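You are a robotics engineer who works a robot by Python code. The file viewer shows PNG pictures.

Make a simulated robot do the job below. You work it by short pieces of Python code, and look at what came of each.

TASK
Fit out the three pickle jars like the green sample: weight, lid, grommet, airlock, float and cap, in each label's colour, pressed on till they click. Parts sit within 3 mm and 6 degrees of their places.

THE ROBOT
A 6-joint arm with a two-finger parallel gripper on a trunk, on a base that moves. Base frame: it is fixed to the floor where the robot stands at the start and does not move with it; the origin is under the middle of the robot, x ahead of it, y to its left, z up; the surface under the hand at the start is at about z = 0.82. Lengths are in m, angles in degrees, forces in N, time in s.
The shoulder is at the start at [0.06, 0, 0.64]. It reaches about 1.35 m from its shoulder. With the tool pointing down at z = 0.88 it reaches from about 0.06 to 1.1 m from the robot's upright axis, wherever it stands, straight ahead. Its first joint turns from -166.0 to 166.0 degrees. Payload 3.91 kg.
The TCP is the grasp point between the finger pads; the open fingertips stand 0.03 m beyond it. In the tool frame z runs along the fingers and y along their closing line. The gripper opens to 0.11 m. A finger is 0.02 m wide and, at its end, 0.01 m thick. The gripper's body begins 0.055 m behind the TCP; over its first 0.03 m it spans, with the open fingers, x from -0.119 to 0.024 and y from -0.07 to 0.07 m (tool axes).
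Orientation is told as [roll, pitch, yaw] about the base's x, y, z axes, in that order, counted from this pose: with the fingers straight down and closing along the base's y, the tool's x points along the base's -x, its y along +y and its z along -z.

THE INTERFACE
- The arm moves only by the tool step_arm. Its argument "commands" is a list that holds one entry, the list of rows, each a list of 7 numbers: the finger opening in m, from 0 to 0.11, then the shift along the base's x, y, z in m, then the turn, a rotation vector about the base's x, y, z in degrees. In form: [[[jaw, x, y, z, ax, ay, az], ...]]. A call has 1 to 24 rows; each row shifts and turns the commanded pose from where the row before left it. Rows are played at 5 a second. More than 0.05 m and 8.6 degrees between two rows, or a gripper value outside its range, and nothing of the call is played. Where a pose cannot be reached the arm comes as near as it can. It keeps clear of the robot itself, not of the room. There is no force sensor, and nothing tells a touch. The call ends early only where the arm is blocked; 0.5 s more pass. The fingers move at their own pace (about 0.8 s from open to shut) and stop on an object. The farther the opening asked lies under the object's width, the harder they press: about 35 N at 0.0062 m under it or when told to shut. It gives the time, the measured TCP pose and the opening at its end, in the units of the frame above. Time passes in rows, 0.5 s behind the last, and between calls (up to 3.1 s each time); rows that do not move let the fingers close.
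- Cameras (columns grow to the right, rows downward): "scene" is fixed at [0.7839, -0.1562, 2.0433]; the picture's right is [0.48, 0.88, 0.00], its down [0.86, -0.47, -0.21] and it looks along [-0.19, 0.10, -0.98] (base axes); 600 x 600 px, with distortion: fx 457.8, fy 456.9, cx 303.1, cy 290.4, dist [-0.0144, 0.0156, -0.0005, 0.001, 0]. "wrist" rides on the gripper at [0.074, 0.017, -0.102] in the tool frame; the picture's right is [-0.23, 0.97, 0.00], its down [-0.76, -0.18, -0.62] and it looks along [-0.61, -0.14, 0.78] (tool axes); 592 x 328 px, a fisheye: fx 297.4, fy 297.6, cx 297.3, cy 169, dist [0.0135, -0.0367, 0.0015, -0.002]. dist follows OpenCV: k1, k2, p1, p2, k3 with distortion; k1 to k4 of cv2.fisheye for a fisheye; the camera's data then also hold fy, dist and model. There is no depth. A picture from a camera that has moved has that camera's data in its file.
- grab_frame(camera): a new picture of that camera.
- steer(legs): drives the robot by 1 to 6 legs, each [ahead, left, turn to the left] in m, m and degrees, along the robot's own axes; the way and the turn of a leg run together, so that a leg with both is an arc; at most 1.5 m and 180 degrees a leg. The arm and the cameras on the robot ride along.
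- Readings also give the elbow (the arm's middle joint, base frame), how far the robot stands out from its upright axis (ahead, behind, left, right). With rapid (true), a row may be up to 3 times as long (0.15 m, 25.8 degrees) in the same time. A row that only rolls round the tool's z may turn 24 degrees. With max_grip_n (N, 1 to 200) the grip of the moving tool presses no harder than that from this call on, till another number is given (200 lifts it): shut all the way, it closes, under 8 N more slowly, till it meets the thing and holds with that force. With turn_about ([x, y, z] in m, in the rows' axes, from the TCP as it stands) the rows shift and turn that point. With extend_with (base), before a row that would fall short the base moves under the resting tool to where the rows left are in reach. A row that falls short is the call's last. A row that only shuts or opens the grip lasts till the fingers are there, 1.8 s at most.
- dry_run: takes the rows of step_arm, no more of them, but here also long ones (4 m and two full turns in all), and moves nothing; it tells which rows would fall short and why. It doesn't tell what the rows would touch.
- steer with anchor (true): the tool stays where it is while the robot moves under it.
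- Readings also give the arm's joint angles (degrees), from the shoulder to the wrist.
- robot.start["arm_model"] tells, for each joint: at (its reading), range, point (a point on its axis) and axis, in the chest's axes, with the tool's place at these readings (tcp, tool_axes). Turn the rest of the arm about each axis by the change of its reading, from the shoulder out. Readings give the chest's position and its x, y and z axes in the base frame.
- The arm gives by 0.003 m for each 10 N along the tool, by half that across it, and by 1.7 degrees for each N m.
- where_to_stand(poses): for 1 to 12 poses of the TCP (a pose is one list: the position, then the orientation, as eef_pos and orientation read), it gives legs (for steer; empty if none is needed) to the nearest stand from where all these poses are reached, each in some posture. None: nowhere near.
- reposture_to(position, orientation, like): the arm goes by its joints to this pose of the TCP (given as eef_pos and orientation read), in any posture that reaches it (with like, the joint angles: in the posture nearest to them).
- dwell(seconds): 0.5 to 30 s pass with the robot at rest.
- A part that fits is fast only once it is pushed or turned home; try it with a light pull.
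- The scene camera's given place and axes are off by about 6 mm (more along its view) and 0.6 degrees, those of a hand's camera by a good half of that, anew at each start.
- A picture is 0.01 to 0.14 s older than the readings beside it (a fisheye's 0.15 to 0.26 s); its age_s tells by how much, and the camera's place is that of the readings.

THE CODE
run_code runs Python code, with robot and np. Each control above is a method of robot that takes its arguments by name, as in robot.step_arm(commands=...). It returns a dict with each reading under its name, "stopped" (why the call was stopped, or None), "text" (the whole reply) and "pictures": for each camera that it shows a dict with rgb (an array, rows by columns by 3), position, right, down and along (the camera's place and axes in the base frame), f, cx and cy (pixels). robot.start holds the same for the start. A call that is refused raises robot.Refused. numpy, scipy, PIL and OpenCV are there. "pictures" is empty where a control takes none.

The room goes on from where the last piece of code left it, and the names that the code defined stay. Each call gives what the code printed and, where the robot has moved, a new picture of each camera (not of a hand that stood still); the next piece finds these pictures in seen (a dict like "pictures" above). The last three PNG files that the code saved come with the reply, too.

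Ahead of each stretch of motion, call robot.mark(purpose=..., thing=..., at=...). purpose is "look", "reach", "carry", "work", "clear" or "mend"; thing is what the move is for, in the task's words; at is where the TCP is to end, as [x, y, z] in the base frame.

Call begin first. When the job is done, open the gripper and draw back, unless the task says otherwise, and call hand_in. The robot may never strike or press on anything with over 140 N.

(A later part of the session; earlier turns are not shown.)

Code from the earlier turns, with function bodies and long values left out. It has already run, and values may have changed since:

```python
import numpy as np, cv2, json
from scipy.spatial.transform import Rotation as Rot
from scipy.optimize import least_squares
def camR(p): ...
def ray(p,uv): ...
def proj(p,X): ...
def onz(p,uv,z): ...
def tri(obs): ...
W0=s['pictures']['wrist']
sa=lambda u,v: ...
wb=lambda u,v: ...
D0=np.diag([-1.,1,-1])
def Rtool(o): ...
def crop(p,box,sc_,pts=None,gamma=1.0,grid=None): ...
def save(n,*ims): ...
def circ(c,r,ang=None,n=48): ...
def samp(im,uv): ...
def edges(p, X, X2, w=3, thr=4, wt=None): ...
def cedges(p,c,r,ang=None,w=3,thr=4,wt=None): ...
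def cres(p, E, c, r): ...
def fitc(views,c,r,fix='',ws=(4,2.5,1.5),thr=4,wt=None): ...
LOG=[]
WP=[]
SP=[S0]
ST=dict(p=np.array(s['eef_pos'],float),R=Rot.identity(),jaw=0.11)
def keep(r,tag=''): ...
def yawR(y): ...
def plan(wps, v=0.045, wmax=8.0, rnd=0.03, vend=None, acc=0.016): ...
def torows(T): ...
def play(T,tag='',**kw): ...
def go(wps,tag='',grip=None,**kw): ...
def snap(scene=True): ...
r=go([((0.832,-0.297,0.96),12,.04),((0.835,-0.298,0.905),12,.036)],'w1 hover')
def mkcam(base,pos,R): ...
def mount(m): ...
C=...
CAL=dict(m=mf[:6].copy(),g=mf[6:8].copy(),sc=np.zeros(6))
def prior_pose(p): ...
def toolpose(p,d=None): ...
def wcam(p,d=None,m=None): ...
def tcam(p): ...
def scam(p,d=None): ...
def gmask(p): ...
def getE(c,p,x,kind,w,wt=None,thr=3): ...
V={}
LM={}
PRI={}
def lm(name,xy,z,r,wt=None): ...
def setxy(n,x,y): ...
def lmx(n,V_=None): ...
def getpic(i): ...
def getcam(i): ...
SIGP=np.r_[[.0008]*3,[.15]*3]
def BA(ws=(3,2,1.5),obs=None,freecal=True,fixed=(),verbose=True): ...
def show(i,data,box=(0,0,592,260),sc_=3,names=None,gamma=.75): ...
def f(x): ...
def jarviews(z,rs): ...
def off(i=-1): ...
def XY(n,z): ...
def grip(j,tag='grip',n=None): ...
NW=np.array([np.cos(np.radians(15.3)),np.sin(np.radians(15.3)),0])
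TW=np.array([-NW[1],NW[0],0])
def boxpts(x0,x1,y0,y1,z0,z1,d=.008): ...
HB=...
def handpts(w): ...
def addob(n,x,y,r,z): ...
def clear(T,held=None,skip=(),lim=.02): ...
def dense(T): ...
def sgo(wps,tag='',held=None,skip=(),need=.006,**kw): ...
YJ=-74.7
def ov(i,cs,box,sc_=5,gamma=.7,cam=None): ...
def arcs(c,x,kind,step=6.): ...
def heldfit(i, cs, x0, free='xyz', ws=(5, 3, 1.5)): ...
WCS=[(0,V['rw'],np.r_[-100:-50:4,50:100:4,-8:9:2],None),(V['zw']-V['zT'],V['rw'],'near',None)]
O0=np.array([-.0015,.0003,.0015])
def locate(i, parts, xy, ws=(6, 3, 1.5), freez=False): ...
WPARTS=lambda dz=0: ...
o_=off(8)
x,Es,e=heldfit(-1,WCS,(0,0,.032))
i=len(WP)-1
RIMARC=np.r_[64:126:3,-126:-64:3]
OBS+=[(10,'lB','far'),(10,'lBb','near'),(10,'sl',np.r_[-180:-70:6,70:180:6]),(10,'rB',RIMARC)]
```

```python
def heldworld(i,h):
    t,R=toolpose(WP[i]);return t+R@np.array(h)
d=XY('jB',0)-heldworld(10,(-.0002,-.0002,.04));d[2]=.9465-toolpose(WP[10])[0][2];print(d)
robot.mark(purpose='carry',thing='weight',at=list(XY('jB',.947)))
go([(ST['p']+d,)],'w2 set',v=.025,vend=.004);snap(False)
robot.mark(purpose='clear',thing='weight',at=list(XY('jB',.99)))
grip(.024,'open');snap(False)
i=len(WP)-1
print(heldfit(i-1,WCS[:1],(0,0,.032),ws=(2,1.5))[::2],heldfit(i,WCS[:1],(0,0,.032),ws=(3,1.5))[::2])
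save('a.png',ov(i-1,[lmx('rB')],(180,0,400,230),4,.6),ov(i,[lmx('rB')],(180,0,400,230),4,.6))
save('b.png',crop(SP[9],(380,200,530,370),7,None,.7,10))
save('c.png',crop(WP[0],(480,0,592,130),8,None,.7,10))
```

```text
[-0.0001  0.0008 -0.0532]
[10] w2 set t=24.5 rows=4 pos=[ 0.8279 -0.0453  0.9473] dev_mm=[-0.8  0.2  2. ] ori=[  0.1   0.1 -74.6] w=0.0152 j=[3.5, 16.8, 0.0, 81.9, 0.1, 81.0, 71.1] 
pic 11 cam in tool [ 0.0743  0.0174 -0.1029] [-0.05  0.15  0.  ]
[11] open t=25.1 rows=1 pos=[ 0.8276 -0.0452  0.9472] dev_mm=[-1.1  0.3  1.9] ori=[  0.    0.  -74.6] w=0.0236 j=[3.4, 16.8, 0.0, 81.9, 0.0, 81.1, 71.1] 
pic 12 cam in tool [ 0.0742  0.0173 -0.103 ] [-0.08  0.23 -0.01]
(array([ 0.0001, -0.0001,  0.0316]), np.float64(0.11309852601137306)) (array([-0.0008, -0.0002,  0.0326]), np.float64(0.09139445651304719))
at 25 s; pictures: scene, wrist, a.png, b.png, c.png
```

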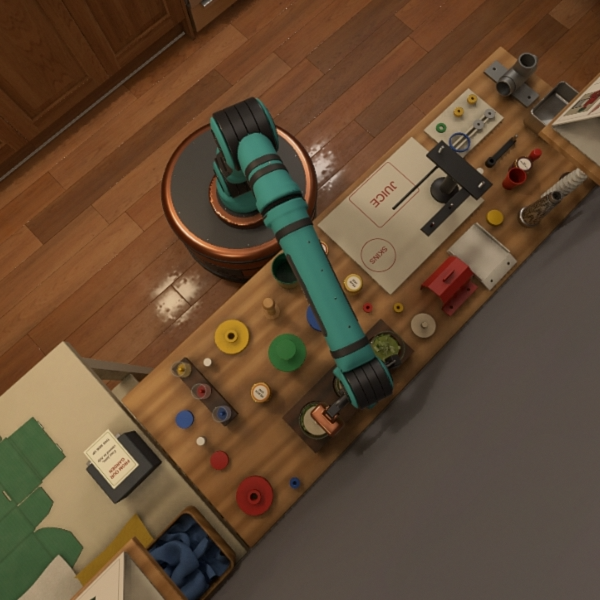

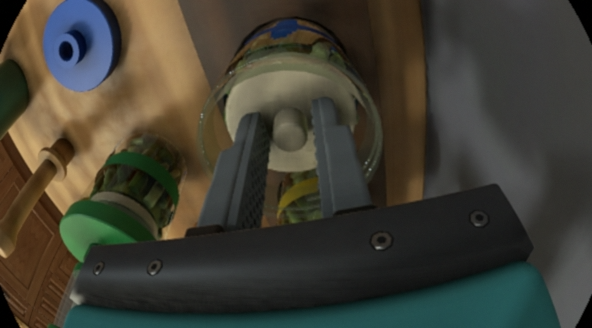

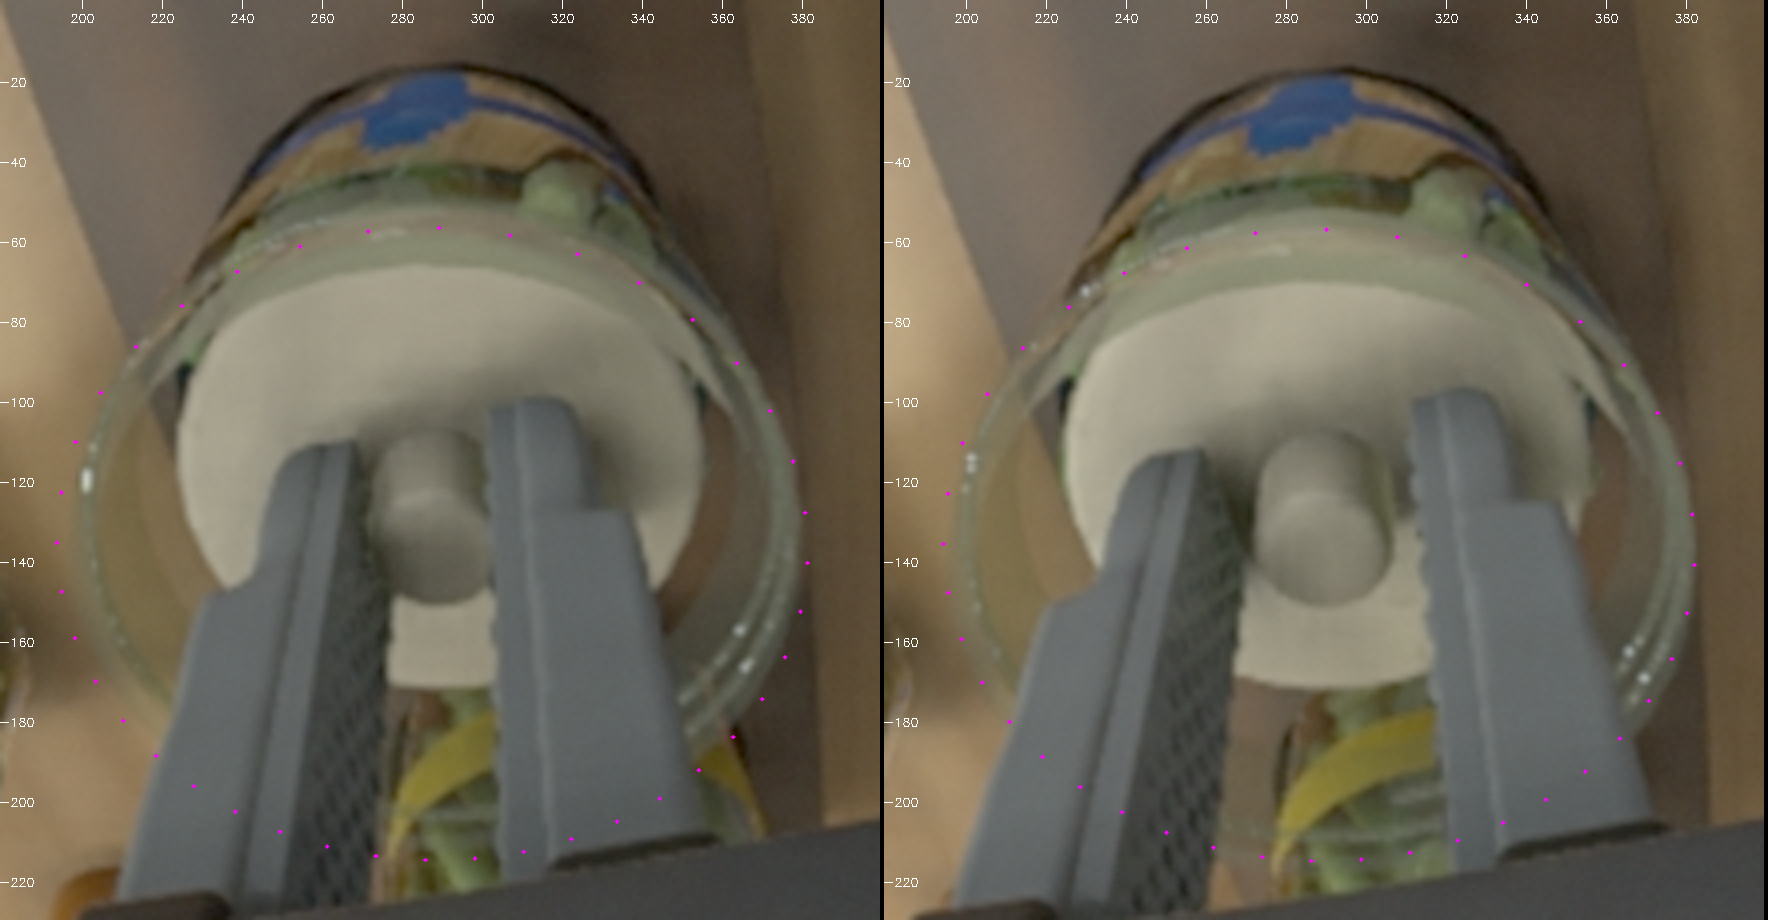

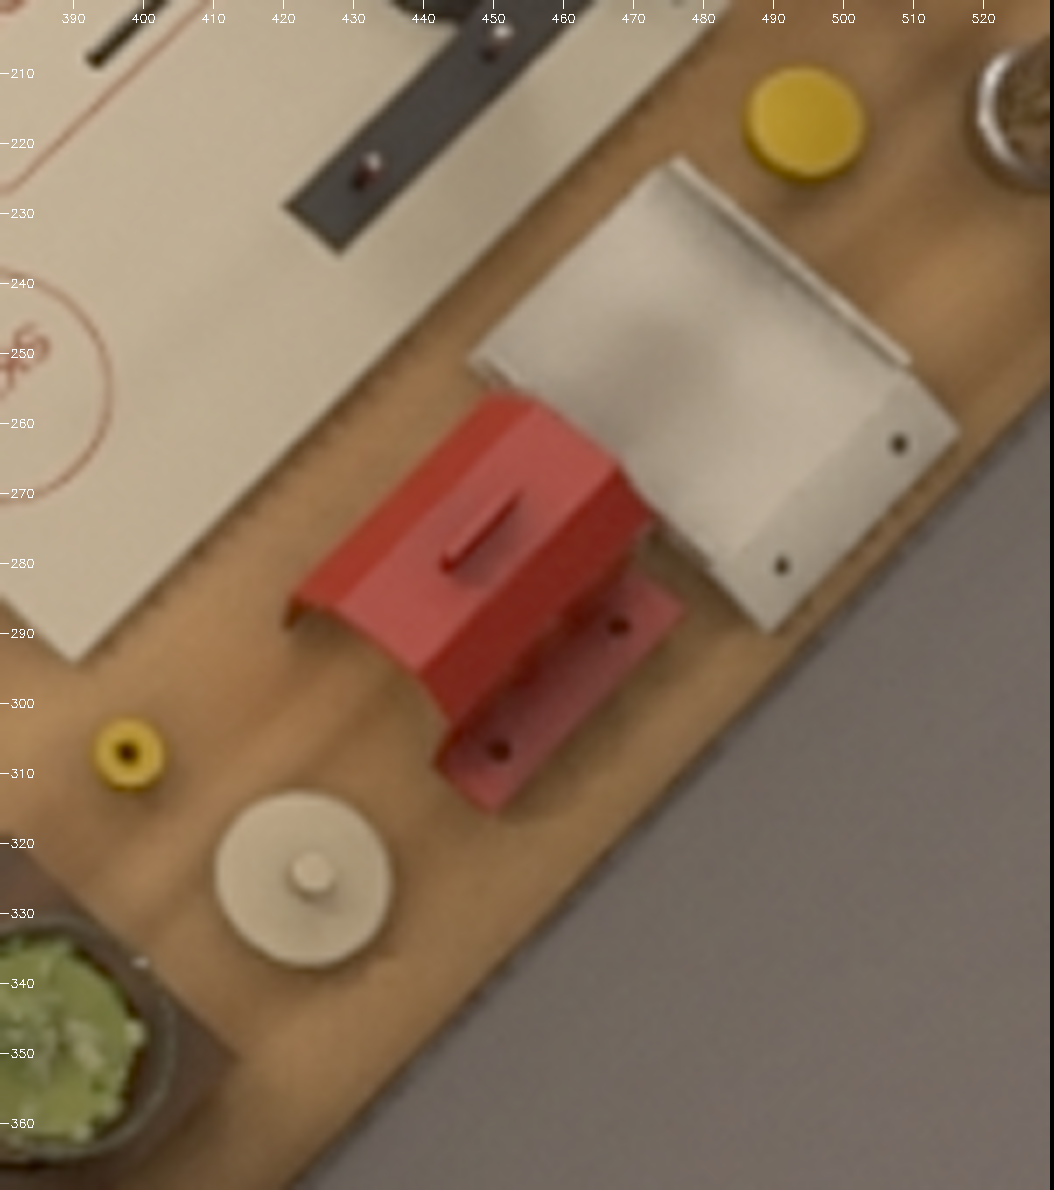

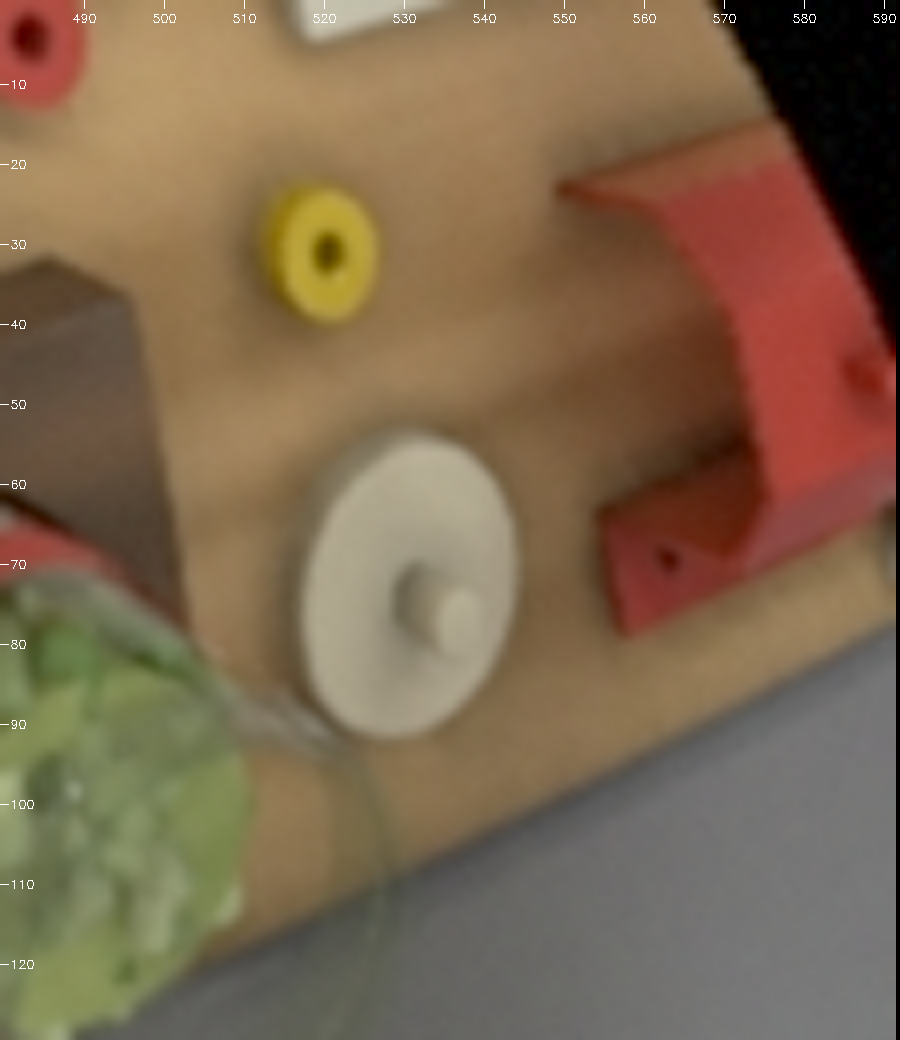

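```python
snap()
def shift(a,b,box):
    x0,y0,x1,y1=box;A=cv2.cvtColor(a['rgb'],cv2.COLOR_RGB2GRAY).astype(np.float32);B=cv2.cvtColor(b['rgb'],cv2.COLOR_RGB2GRAY).astype(np.float32)
    M=np.array([[1,0,x0],[0,1,y0]],np.float32)
    try:cc,M=cv2.findTransformECC(A[y0:y1,x0:x1].copy(),B,M,cv2.MOTION_TRANSLATION,(3,100,1e-5),None,3)
    except Exception:return None
    return np.round(M[:,2]-[x0,y0],2)
for a,b in((11,12),(12,13)):
    print(a,b,[(k,shift(WP[a],WP[b],bx)) for k,bx in dict(lid=(40,10,125,95),smp=(60,190,160,240),pestle=(10,135,80,200),jarbase=(250,10,330,45),rimL=(192,80,222,170),rimR=(360,90,386,170)).items()])
print(WP[12]['position'],WP[13]['position'],WP[12]['age_s'],WP[13]['age_s'])
c0,cs_=getcam(0),getcam('s0')
for k,a,b in[('guardtop',(576,62),(439.5,295)),('guardtop2',(562,26),(428.5,287.5)),('guardfoot',(549,23),(420.5,289)),('guardfoot2',(557.5,79),(450,315.5)),('handle',(590,48),(443.5,280.5))]:
    X,e=tri([(c0,a),(cs_,b)]);print(k,X,X@NW,X@TW,e)
X,e=tri([(getcam(10),(22,201)),(getcam(13),(3,240)),(getcam('s9'),(267.7,302.4))]);print('pestle',X,e,onz(getcam('s9'),(271,311),.82))
```

```text
pic 13 cam in tool [ 0.0742  0.0173 -0.103 ] [-0.08  0.23 -0.01]
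11 12 [('lid', array([-2.28,  1.69])), ('smp', array([-1.49,  3.76])), ('pestle', array([-1.35,  1.99])), ('jarbase', array([0.28, 1.39])), ('rimL', array([-0.96,  3.27])), ('rimR', array([2.48, 4.26]))]
12 13 [('lid', array([-0.01,  0.01])), ('smp', array([ 0.09, -0.01])), ('pestle', array([ 0.01, -0.02])), ('jarbase', array([ 0.01, -0.02])), ('rimL', array([-0.06, -0.04])), ('rimR', array([ 0.01, -0.05]))]
[0.8246 0.0309 1.0502] [0.8246 0.0309 1.0502] 0.214 0.214
guardtop [0.7468 0.2678 0.8828] 0.7910302685965191 0.061240453415784574 [array([ 0.3, -0.4]), array([-0. ,  0.4])]
guardtop2 [0.7079 0.2737 0.8343] 0.755008291617294 0.07717524941964353 [array([-1. ,  2.4]), array([-0.3, -1.9])]
guardfoot [0.7049 0.2558 0.8178] 0.7474176309936243 0.06078067280437699 [array([ 0. , -0.1]), array([-0. ,  0.1])]
guardfoot2 [0.8057 0.2832 0.8263] 0.8519266390824313 0.06058310580804668 [array([ 0.1, -0.1]), array([-0. ,  0.1])]
handle [0.7178 0.2939 0.8956] 0.7698897961396599 0.09403442093925457 [array([-0.3,  0.7]), array([-0.1, -0.6])]
pestle [ 0.5641 -0.1309  0.9618] [array([ 1., -0.]), array([-1.7, -0.6]), array([-0.3,  0.4])] [[ 0.5605 -0.1297  0.82  ]]
at 25 s; pictures: none, as the robot has not moved
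```

```python
for i in(2,4,5,6,7,8,10,11):WP[i]['stale']=True
import inspect
# loosen the priors of unsettled pictures
_src=None
SIGP0=SIGP.copy()
class _T:
    pass
def sigs(i):return np.r_[[.004]*3,[.3]*3] if WP[i].get('stale') else np.r_[[.0007]*3,[.12]*3]
def BA(ws=(3,2,1.5),obs=None,freecal=True,fixed=(),verbose=True):
    obs=OBS if obs is None else obs
    for w in ws:
        data=[(i,n,getE(getcam(i),getpic(i),lmx(n),k,min(w,2) if isinstance(i,str) else w,LM[n]['wt'])) for i,n,k in obs]
        data=[d for d in data if len(d[2])>3]
        names=sorted({v for i,n,E in data for v in LM[n]['v'] if v not in fixed});pics=sorted({i for i,n,E in data if not isinstance(i,str)})
        nv=len(names);ix={k:j for j,k in enumerate(names)};ip={i:nv+14+6*j for j,i in enumerate(pics)}
        x0=np.r_[[V[k] for k in names],CAL['m'],CAL['g'],CAL['sc'],np.concatenate([WP[i].get('d',np.zeros(6)) for i in pics])]
        xs=np.r_[[.001]*nv,[.001]*3,[.2]*3,[.001]*2,[.001]*3,[.2]*3,([.001]*3+[.2]*3)*len(pics)]
        blocks=[]
        def vals(x,n):return np.array([x[ix[k]] if k in ix else V[k] for k in LM[n]['v']])
        for i,n,E in data:
            idx=[ix[k] for k in LM[n]['v'] if k in ix]+(list(range(nv+8,nv+14)) if isinstance(i,str) else list(range(nv,nv+6))+list(range(ip[i],ip[i]+6)))
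            def fn(x,i=i,n=n,E=E):
                c=scam(getpic(i),x[nv+8:nv+14]) if isinstance(i,str) else wcam(WP[i],x[ip[i]:ip[i]+6],x[nv:nv+6]);q=vals(x,n);return cres(c,E,q[:3],q[3])
            blocks.append((idx,fn,LM[n].get('sig',.25)*np.sqrt(max(len(E)/8,1))))
        def ffing(x):
            c=mkcam(W0,*mount(x[nv:nv+6]));return np.concatenate([proj(c,[sx*x[nv+7],sy*(w_/2+x[nv+6]),.03])[0]-uv for w_,sy,sx,uv in C])
        blocks.append((list(range(nv,nv+8)),ffing,.7))
        mu=np.r_[[PRI[k][0] if k in PRI else V[k] for k in names],np.zeros(7),.01,np.zeros(6+6*len(pics))]
        sg=np.r_[[PRI[k][1] if k in PRI else .02 for k in names],[.004]*3,[.4]*3,.002,.001,[.007]*3,[.6]*3,np.concatenate([sigs(i) for i in pics])]
        if not freecal: mu[nv:nv+14]=x0[nv:nv+14];sg[nv:nv+14]=xs[nv:nv+14]*1e-3
        x=x0.copy()
        for it in range(3):
            H=np.diag((xs/sg)**2);g=(x-mu)/sg*xs/sg;res=[]
            for idx,fn,sig in blocks:
                r0=fn(x);J=np.zeros((len(r0),len(idx)));res.append(r0)
                for a,j in enumerate(idx):
                    y=x.copy();y[j]+=xs[j]*.01;J[:,a]=(fn(y)-r0)/.01
                W=1/(1+(r0/((.5 if fn is not ffing else 2)*(3 if it==0 else 1)))**2)/sig**2
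                H[np.ix_(idx,idx)]+=J.T@(J*W[:,None]);g[idx]+=J.T@(W*r0)
            x=x-np.linalg.solve(H,g)*xs
        for k in names:V[k]=x[ix[k]]
        CAL.update(m=x[nv:nv+6],g=x[nv+6:nv+8],sc=x[nv+8:nv+14])
        for i in pics:WP[i]['d']=x[ip[i]:ip[i]+6]
    sd=np.sqrt(np.diag(np.linalg.inv(H)))*xs
    if verbose:
        print('  '.join(f'{k}={V[k]:.4f}' for k in names));print('m',CAL['m'],sd[nv:nv+6],'sc',CAL['sc'])
        for i in pics[-12:]:print(i,np.round(WP[i]['d']*[1e3,1e3,1e3,1,1,1],2),end='; ')
        print('\nbad:',[(i,n,round(float(np.median(np.abs(r_))),2)) for (i,n,E),r_ in zip(data,res) if np.median(np.abs(r_))>.35])
    return data
for n in'YBR':LM['r'+n]['sig']=.7
_snap=snap
def snap(scene=True,settle=True):
    if settle:
        r=robot.dwell(seconds=.5);e=keep(r,'rest');ST['txt']=r['text']
    r=robot.grab_frame(camera='wrist');p=dict(r['pictures']['wrist']);p['e']=LOG[-1];WP.append(p)
    if scene: SP.append(robot.grab_frame(camera='scene')['pictures']['scene'])
    t,R=toolpose(p);e=LOG[-1]
    print(f"pic {len(WP)-1} s{len(SP)-1} tool={t} dev_mm={np.round((t-e['cp'])*1e3,1)} rot={np.round((Rot.from_matrix(R@D0)*e['cR'].inv()).as_rotvec(degrees=True),2)} w={e['w']}")
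    return len(WP)-1
OBS+=[(13,'lB','all'),(13,'lBb','near'),(13,'sl',np.r_[-180:-70:6,70:180:6]),(13,'rB',np.r_[0:130:4,-130:0:4]),(13,'b0Y','near2'),(13,'b1Y','near2'),(13,'sb0','near2'),(13,'sb1','near2'),(6,'sb0','near2'),(6,'sb1','near2'),(7,'sb0','near2'),(7,'sb1','near2'),(10,'sb0','near2'),(10,'sb1','near2')]
V.update(zsb0=.8605,zsb1=.8775)
data=BA()
c=tcam(WP[13])
for uv in[(90,246),(498,184),(72,297),(534,246),(66,310),(530,264)]:
    print(uv,onz(c,uv,-.055)[0],onz(c,uv,-.085)[0])
h=heldfit(13,WCS[:1],(0,0,.0326),ws=(2,1.5))[0];print('w2 at',heldworld(13,h),XY('jB',0))
print(r['text'] if isinstance(r,dict) else '')
save('a.png',crop(SP[9],(60,360,180,470),8,None,.6,10),crop(SP[0],(225,300,335,410),8,None,.6,10))
```

```text
cB.x=0.6996  cB.y=-0.4572  cR.x=0.8316  cR.y=-0.4251  f1.x=0.6016  f1.y=-0.3372  f2.x=0.7675  f2.y=-0.4404  gB.x=0.9701  gB.y=-0.2853  gY.x=0.7190  gY.y=0.1719  jB.x=0.8272  jB.y=-0.0465  jR.x=0.7953  jR.y=0.0695  jY.x=0.8590  jY.y=-0.1626  lB.x=0.6371  lB.y=-0.0123  lR.x=0.9473  lR.y=-0.3861  lY.x=0.5705  lY.y=-0.2531  rb=0.0406  rc=0.0222  rf=0.0100  rg=0.0124  rj=0.0415  rk=0.0076  rl=0.0449  rp=0.0321  rw=0.0327  smp.x=0.6872  smp.y=-0.1467  w1.x=0.8326  w1.y=-0.2953  w2.x=0.6139  w2.y=-0.5066  w3.x=0.7922  w3.y=0.2055  zT=0.8183  zb0=0.8655  zb1=0.8825  zc=0.8295  zf=0.8487  zg=0.8323  zj=0.9389  zk=0.8440  zl=0.8331  zp=0.9044  zsb0=0.8593  zsb1=0.8759  zsl=0.9396  zw=0.8285
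m [-0.004   0.0031  0.0039 -0.1695 -0.1008  0.2121] [0.0005 0.0003 0.0008 0.0688 0.0739 0.1279] sc [-0.0055 -0.001  -0.0041  0.1234 -0.1923 -0.4922]
0 [ 0.17 -0.08 -0.26 -0.06 -0.04 -0.1 ]; 1 [ 0.41 -0.45 -0.13 -0.03  0.05 -0.04]; 2 [ 0.42 -0.86  1.75  0.13  0.11  0.06]; 4 [ 0.01 -1.64 -0.22 -0.39  0.25  0.03]; 5 [-0.18  1.02 -0.75 -0.   -0.1   0.09]; 6 [-0.45 -0.16  0.17  0.   -0.17  0.37]; 7 [-0.32  0.88 -0.46  0.    0.04  0.17]; 8 [-1.67 -0.67  0.81 -0.42 -0.03 -0.2 ]; 10 [-0.91 -0.79  0.35  0.19 -0.37  0.06]; 13 [-0.41  0.6   0.39 -0.   -0.03  0.  ]; 
bad: [(0, 'w1k', 0.51), (6, 'sl', 0.39), (5, 'rB', 0.62), (5, 'rR', 0.69), (4, 'rY', 0.57), (7, 'rY', 0.47), (10, 'sl', 0.41), (13, 'rB', 0.55)]
(90, 246) [ 0.0217 -0.0572 -0.055 ] [ 0.0553 -0.0035 -0.085 ]
(498, 184) [ 0.0212  0.0567 -0.055 ] [ 0.0551  0.0312 -0.085 ]
(72, 297) [-0.0163 -0.1143 -0.055 ] [ 0.0437 -0.0208 -0.085 ]
(534, 246) [-0.0162  0.0845 -0.055 ] [ 0.0438  0.0397 -0.085 ]
(66, 310) [-0.0365 -0.1473 -0.055 ] [ 0.0376 -0.0309 -0.085 ]
(530, 264) [-0.0305  0.0891 -0.055 ] [ 0.0394  0.0411 -0.085 ]
w2 at [ 0.8273 -0.0452  0.9155] [ 0.8272 -0.0465  0.    ]
time_s: 4.3
eef_pos: [0.8331, -0.2993, 0.9058]
orientation: [0.2, 0.3, 11.9]
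width: 0.0357
joint angles: [21.2, 23.5, 0.0, 76.6, -0.1, 80.0, -33.0]
elbow: [0.3187, -0.1023, 1.1666]
joints allow a turn about the tool's z of: [200.0, -140.0]
robot x, y, heading: [-0.0009, 0.0009, 0.1]
stands out: [0.961, 0.305, 0.305, 0.359]
chest position: [0.0619, -0.001, 0.6408]
chest axes: [[1.0, 0.0, -0.0047], [0.0, 1.0, 0.0015], [0.0047, -0.0015, 1.0]]
at 25 s; pictures: a.png
```

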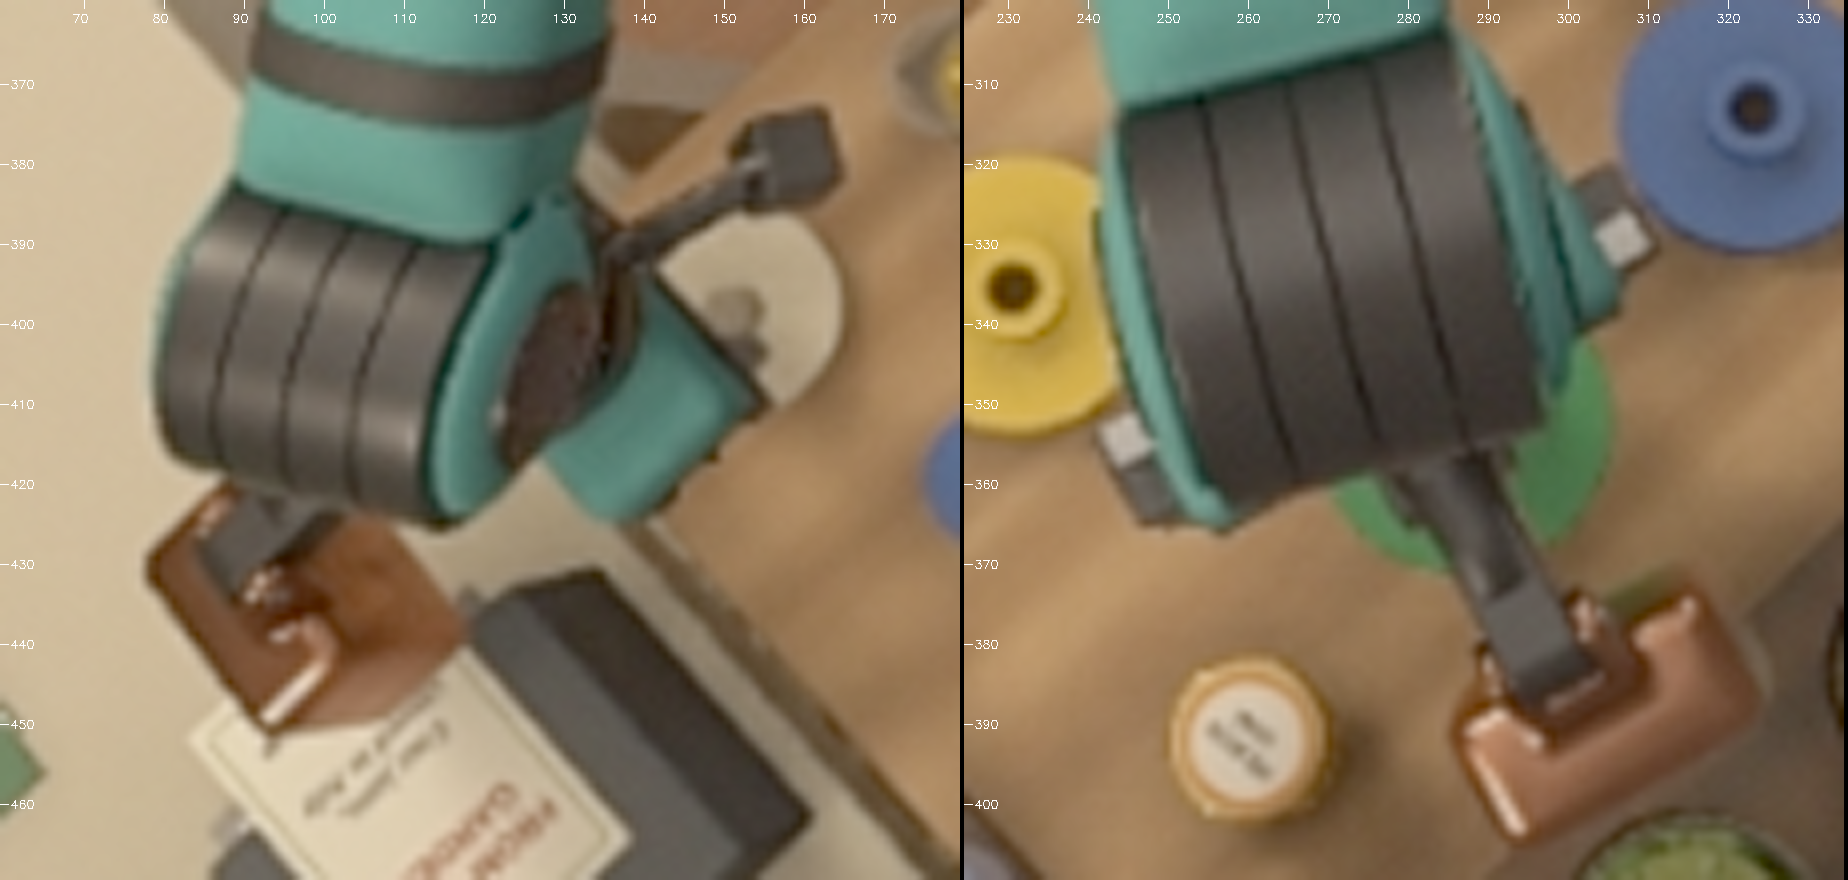

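```python
c=getcam('s9');t,R=toolpose(WP[8])
for uv in[(157.5,379),(165,383),(162,373),(152,376)]:print(R.T@(onz(c,uv,t[2]+.112)[0]-t))
HB.update(body=np.vstack([boxpts(-.026,.024,-.059,.059,-.07,-.055),boxpts(-.03,.028,-.062,.062,-.135,-.07)]),bracket=boxpts(-.119,-.024,-.036,.036,-.135,-.055),cam=np.vstack([boxpts(.06,.094,.003,.035,-.125,-.088),boxpts(.03,.06,.003,.025,-.15,-.11)]))
def NT(n,t,z=0):return n*NW+t*TW+[0,0,z]
for k,t_ in enumerate((.08,.11,.14)):
    addob(f'guard{k}',*NT(.78,t_)[:2],.03,.885);addob(f'guardb{k}',*NT(.825,t_)[:2],.025,.865)
addob('guardh',*NT(.77,.108)[:2],.02,.903);addob('pestle',.563,-.1305,.016,.966)
addob('mug',*onz(c,(288,267),.92)[0][:2],.042,.925)
for n,uv in(('jam2',(352.7,283)),('jam3',(318.7,249))):addob(n,*onz(c,uv,.862)[0][:2],.027,.865)
for n in'YBR':addob('j'+n,V['j'+n+'.x'],V['j'+n+'.y'],.042,.94)
def ori(yaw,pitch=0):return Rot.from_euler('z',yaw,degrees=True)*Rot.from_euler('y',pitch,degrees=True)
def tcp_for(X,R,h):return np.array(X)-R.as_matrix()@D0@np.array(h)
RW3=ori(YJ,-24);O0=np.array([-.0013,0,.0012])
G3=tcp_for(XY('w3',.8385),RW3,(.001,0,.0245));print(G3,[ (G3+RW3.as_matrix()@D0@[x,0,.03])[2] for x in(-.01,.01)])
wps=[(XY('jB',1.0)-O0,),(G3+[0,0,.14]-.02*TW,RW3,.034),(G3+[0,0,.04]-O0,)]
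T=plan(wps+[(G3-O0,)],rnd=.04);print(clear(dense(T),skip=('jB',),lim=.025));print(robot.dry_run(commands=[torows(T)])['text'])
```

```text
[ 0.0804  0.0157 -0.1124]
[ 0.0865  0.0338 -0.1124]
[ 0.0961  0.0127 -0.1125]
[ 0.0759  0.0022 -0.1124]
[0.7898 0.2143 0.8613] [np.float64(0.8379496030567994), np.float64(0.8298148701952834)]
{('body', 'wall'): (0.0154, 23), ('wrist', 'wall'): (0.0224, 23), ('body', 'guard0'): (0.0175, 23), ('bracket', 'jR'): (0.0225, 23), ('cam', 'guard1'): (0.022, 23), ('cam', 'guard2'): (0.0244, 23)}
every row is in reach
at 25 s; pictures: scene, wrist
```

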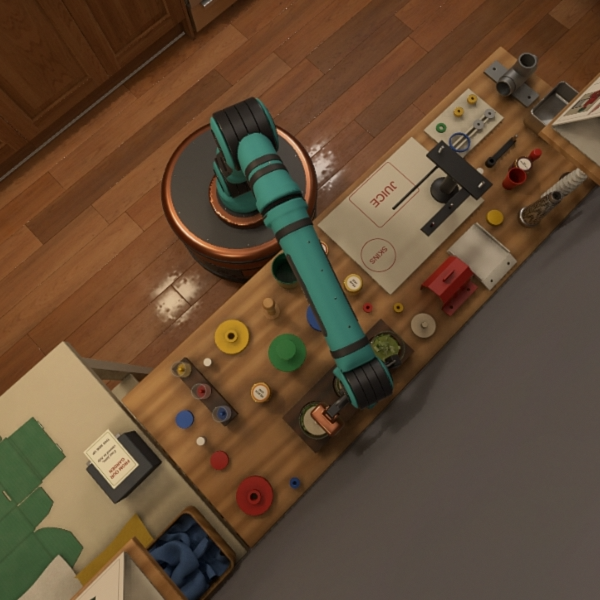

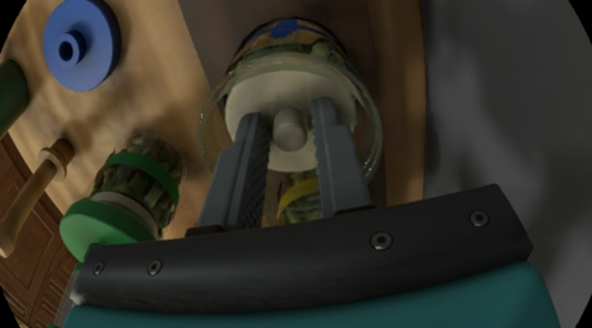

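```python
robot.mark(purpose='reach',thing='weight',at=list(G3))
sgo(wps,'w3 hover',skip=('jB',),rnd=.04);i=snap()
x,Es,e=locate(i,[(V['zw'],V['rw'],'far',None),(V['zT'],V['rw'],'near',None),(V['zk'],V['rk'],'far',None)],XY('w3',0),ws=(5,2.5,1.5));print(x,e,XY('w3',0))
save('a.png',ov(i,[[*x[:2],V['zw'],V['rw']],[*x[:2],V['zk'],V['rk']],[lmx('gY'),lmx('gR'),lmx('b0R'),lmx('b1R')]],(100,0,450,230)))
```

```text
clearance {('body', 'wall'): (0.0154, 21)}
[13] w3 hover t=28.5 rows=11 pos=[0.7873 0.2128 0.8993] dev_mm=[-3.8 -1.5 -0.8] ori=[  0.  -24.3 -74.7] w=0.0339 j=[-22.7, 17.3, 0.0, 88.1, -24.6, 78.8, 103.3] 
pic 14 s12 tool=[0.7882 0.2132 0.8998] dev_mm=[-2.9 -1.  -0.3] rot=[-0.28 -0.07  0.01] w=0.0339
[0.7913 0.2026 0.    ] 0.17 [0.7922 0.2055 0.    ]
at 29 s; pictures: scene, wrist, a.png
```

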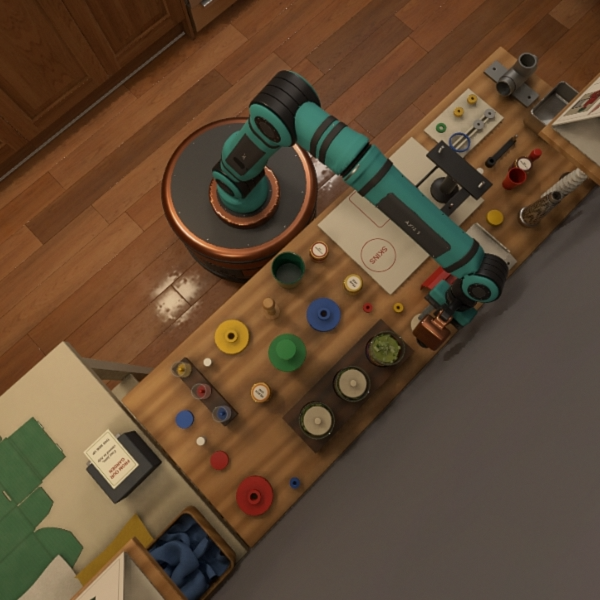

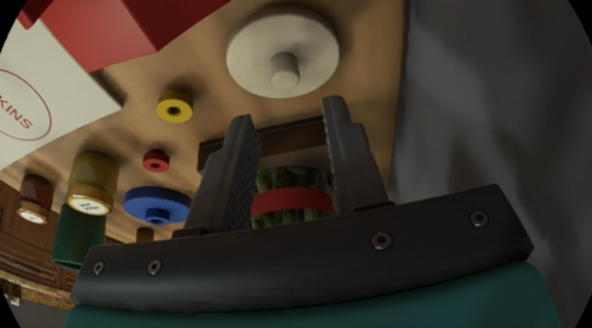

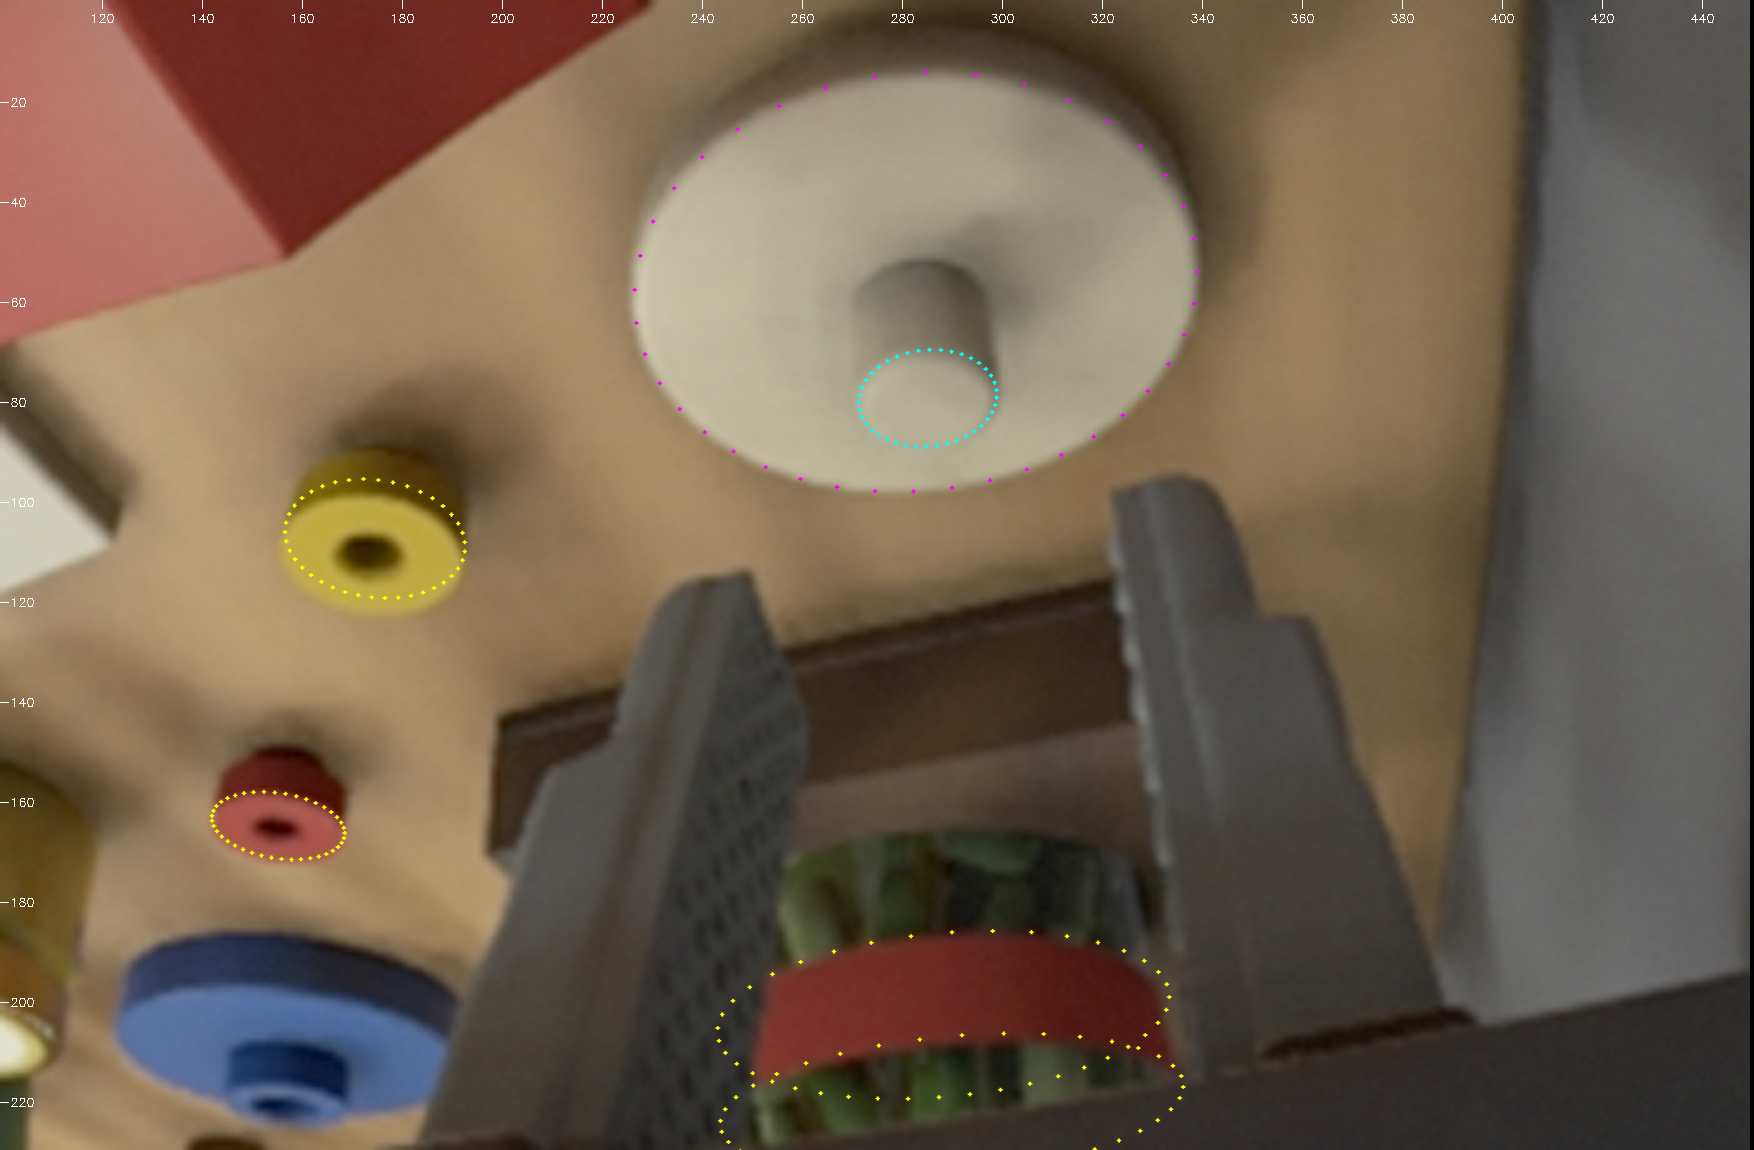

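```python
setxy('w3',*x[:2]);setxy('gY',*locate(14,[(V['zg'],V['rg'],'all',None)],XY('gY',0)-.003*TW,ws=(3,1.5))[0][:2])
OBS+=[(14,'w3','all'),(14,'w3k','far'),(14,'gY','all'),(14,'gR','all'),(14,'b0R','near2'),(14,'b1R','near2'),(14,'lB','near'),(14,'lBb','near'),('s0','gR','far'),('s12','lB','far'),('s12','sl','all')]
data=BA(ws=(3,2,1.5))
o_=off(14);print(o_)
G3=tcp_for(XY('w3',V['zw']+.0102),RW3,(.001,0,.0245))
sgo([(G3-o_,)],'w3 down',vend=.008);grip(0.0);i=snap(False)
def heldfitR(i,Rpart,cs,x0,ws=(4,2,1.5),free='xyz'):
    # part frame axes Rpart (in the tool frame, z down the part); x0 in the tool frame
    p=WP[i];a,B=mount(CAL['m']);c=mkcam(p,Rpart.T@a,Rpart.T@B);x=Rpart.T@np.array(x0,float);fr=[k for k in range(3) if 'xyz'[k] in free]
    for w in ws:
        Es=[getE(c,p,np.r_[x+[0,0,dz],r_],k,w,wt) for dz,r_,k,wt in cs]
        def f(y):
            z=x.copy();z[fr]=y;return np.concatenate([cres(c,E,z+[0,0,q[0]],q[1]) for q,E in zip(cs,Es) if len(E)])
        o=least_squares(f,x[fr],loss='cauchy',f_scale=.4,x_scale=.001);x[fr]=o.x
    return Rpart@x,Es,round(float(np.median(np.abs(o.fun))),2)
t,R=toolpose(WP[i]);RP=R.T@ori(YJ).as_matrix()@D0
h3,Es,e=heldfitR(i,RP,[(0,V['rw'],'all',None)],R.T@(XY('w3',V['zw'])-t));print(h3,e,R.T@(XY('w3',V['zw'])-t))
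GJ=tcp_for(XY('jR',.9157),RW3,h3);print(GJ)
robot.mark(purpose='carry',thing='weight',at=list(GJ))
sgo([(np.r_[G3[:2],1.01]-o_-.01*NW,),(GJ+[0,0,.052]-o_,)],'w3 over jar',held=(.034,.018,.05,.015),rnd=.04,need=.003);i=snap()
save('a.png',ov(i,[lmx('rR'),lmx('rB'),[lmx('b0R'),lmx('b1R')]],(130,0,450,230)))
```

```text
cB.x=0.6997  cB.y=-0.4565  cR.x=0.8313  cR.y=-0.4243  f1.x=0.6019  f1.y=-0.3370  f2.x=0.7675  f2.y=-0.4397  gB.x=0.9692  gB.y=-0.2849  gR.x=0.6787  gR.y=0.0993  gY.x=0.7184  gY.y=0.1704  jB.x=0.8267  jB.y=-0.0468  jR.x=0.7949  jR.y=0.0690  jY.x=0.8586  jY.y=-0.1627  lB.x=0.6372  lB.y=-0.0130  lR.x=0.9467  lR.y=-0.3855  lY.x=0.5708  lY.y=-0.2531  rb=0.0405  rc=0.0221  rf=0.0100  rg=0.0124  rj=0.0414  rk=0.0075  rl=0.0449  rp=0.0320  rw=0.0325  smp.x=0.6873  smp.y=-0.1469  w1.x=0.8322  w1.y=-0.2951  w2.x=0.6143  w2.y=-0.5059  w3.x=0.7915  w3.y=0.2041  zT=0.8197  zb0=0.8660  zb1=0.8832  zc=0.8307  zf=0.8496  zg=0.8334  zj=0.9394  zk=0.8450  zl=0.8338  zp=0.9049  zsb0=0.8602  zsb1=0.8767  zsl=0.9401  zw=0.8297
m [-0.0039  0.003   0.0038 -0.1625 -0.1177  0.1641] [0.0005 0.0003 0.0008 0.0629 0.0679 0.0973] sc [-0.0053 -0.0003 -0.0069  0.0822 -0.1666 -0.4563]
0 [ 0.38 -0.24 -0.39 -0.07 -0.02 -0.1 ]; 1 [ 0.44 -0.29 -0.13 -0.03  0.07 -0.03]; 2 [ 0.35 -0.58  2.07  0.09  0.1   0.04]; 4 [-0.14 -1.73 -0.07 -0.39  0.31  0.03]; 5 [-0.31  0.91 -0.64 -0.   -0.06  0.09]; 6 [-0.83 -0.58  0.1  -0.01 -0.16  0.33]; 7 [-0.66  0.43 -0.35 -0.    0.08  0.11]; 8 [-1.19 -0.23  1.28 -0.37 -0.03 -0.2 ]; 10 [-1.43 -1.15  0.31  0.16 -0.38  0.12]; 13 [-0.95  0.13  0.54 -0.02 -0.04  0.05]; 14 [ 0.32  0.48 -0.02 -0.04 -0.01 -0.01]; 
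bad: [(0, 'w1k', 0.52), (6, 'sl', 0.46), (5, 'rB', 0.54), (5, 'rR', 0.71), (4, 'rY', 0.49), (7, 'rY', 0.37), (10, 'sl', 0.38), (13, 'rB', 0.45), (14, 'b0R', 0.43)]
[-0.0026 -0.0006 -0.0003]
clearance {('body', 'wall'): (0.0151, 5)}
[14] w3 down t=30.1 rows=3 pos=[0.7897 0.2103 0.8642] dev_mm=[-2.  -3.1  1.2] ori=[  0.  -24.3 -74.7] w=0.0339 j=[-22.6, 18.2, 0.0, 90.8, -25.0, 75.5, 104.7] 
[14] grip t=30.6 rows=1 pos=[0.7899 0.2103 0.8639] dev_mm=[-1.8 -3.1  0.9] ori=[  0.1 -24.  -74.9] w=0.0142 j=[-22.5, 18.1, 0.0, 90.9, -24.8, 75.2, 104.7] 
pic 15 s12 tool=[0.7899 0.2115 0.8641] dev_mm=[-1.8 -1.9  1.1] rot=[ 0.01 -0.16 -0.13] w=0.0142
[ 0.0051 -0.0003  0.0341] 0.27 [ 0.0071 -0.0004  0.0345]
[0.7928 0.0779 0.9489]
clearance {('body', 'wall'): (0.0156, 0), ('held', 'jR'): (0.0018, 15)}
Traceback (most recent call last):
  File "code32", line 21, in <module>
    sgo([(np.r_[G3[:2],1.01]-o_-.01*NW,),(GJ+[0,0,.052]-o_,)],'w3 over jar',held=(.034,.018,.05,.015),rnd=.04,need=.003);i=snap()
    ~~~^^^^^^^^^^^^^^^^^^^^^^^^^^^^^^^^^^^^^^^^^^^^^^^^^^^^^^^^^^^^^^^^^^^^^^^^^^^^^^^^^^^^^^^^^^^^^^^^^^^^^^^^^^^^^^^^^
  File "code16", line 40, in sgo
    assert all(v[0]>=need for v in w.values()),'too close'
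           ~~~^^^^^^^^^^^^^^^^^^^^^^^^^^^^^^^^
AssertionError: too close
at 31 s; pictures: scene, wrist
```

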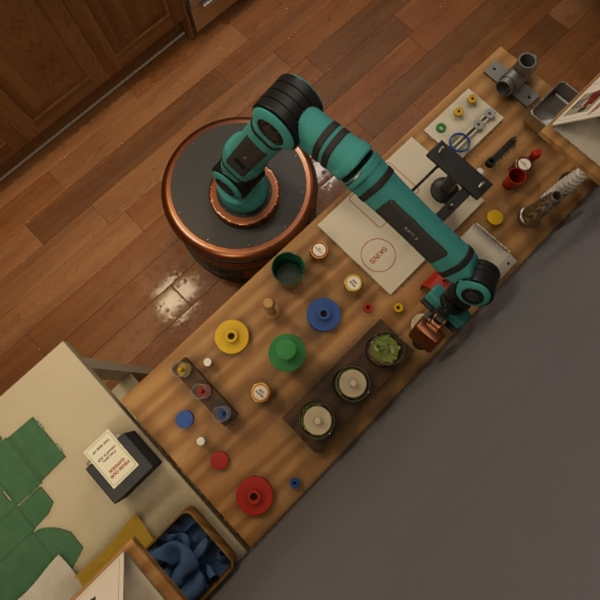

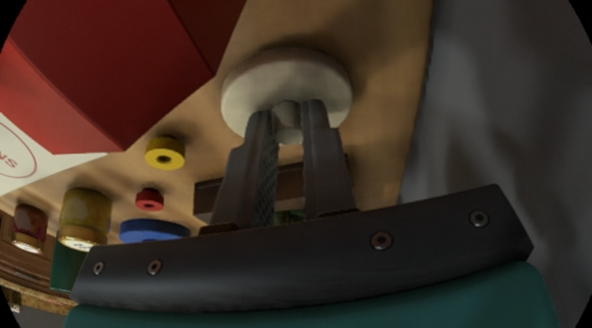

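```python
sgo([(np.r_[G3[:2],1.01]-o_-.01*NW,),(GJ+[0,0,.05]-o_,)],'w3 over jar',rnd=.04);i=snap()
h3,Es,e=heldfitR(i,RP,[(0,V['rw'],'all',None)],h3);print(h3,e)
x,Es,e=locate(i,[(V['zj'],V['rj'],np.r_[50:130:3,-130:-50:3],None)],XY('jR',0),ws=(3,1.5));print(x,e,XY('jR',0),heldworld(i,h3))
save('a.png',ov(i,[lmx('rR'),lmx('rB'),[lmx('b0R'),lmx('b1R')],[*heldworld(i,h3),V['rw']]],(130,0,450,230)))
```

```text
clearance {('body', 'wall'): (0.0156, 0)}
[15] w3 over jar t=33.2 rows=8 pos=[0.7947 0.0771 0.9999] dev_mm=[-0.6 -1.4  0.6] ori=[ -0.3 -24.  -74.7] w=0.0142 j=[-12.6, 12.8, 0.0, 83.8, -24.3, 82.9, 90.3] 
pic 16 s13 tool=[0.7944 0.0778 1.0008] dev_mm=[-1.  -0.7  1.5] rot=[-0.05  0.2  -0.07] w=0.0142
[0.006  0.0002 0.0325] 0.13
[0.7952 0.0688 0.    ] 0.33 [0.7949 0.069  0.    ] [0.7965 0.0703 0.9686]
at 34 s; pictures: scene, wrist, a.png
```

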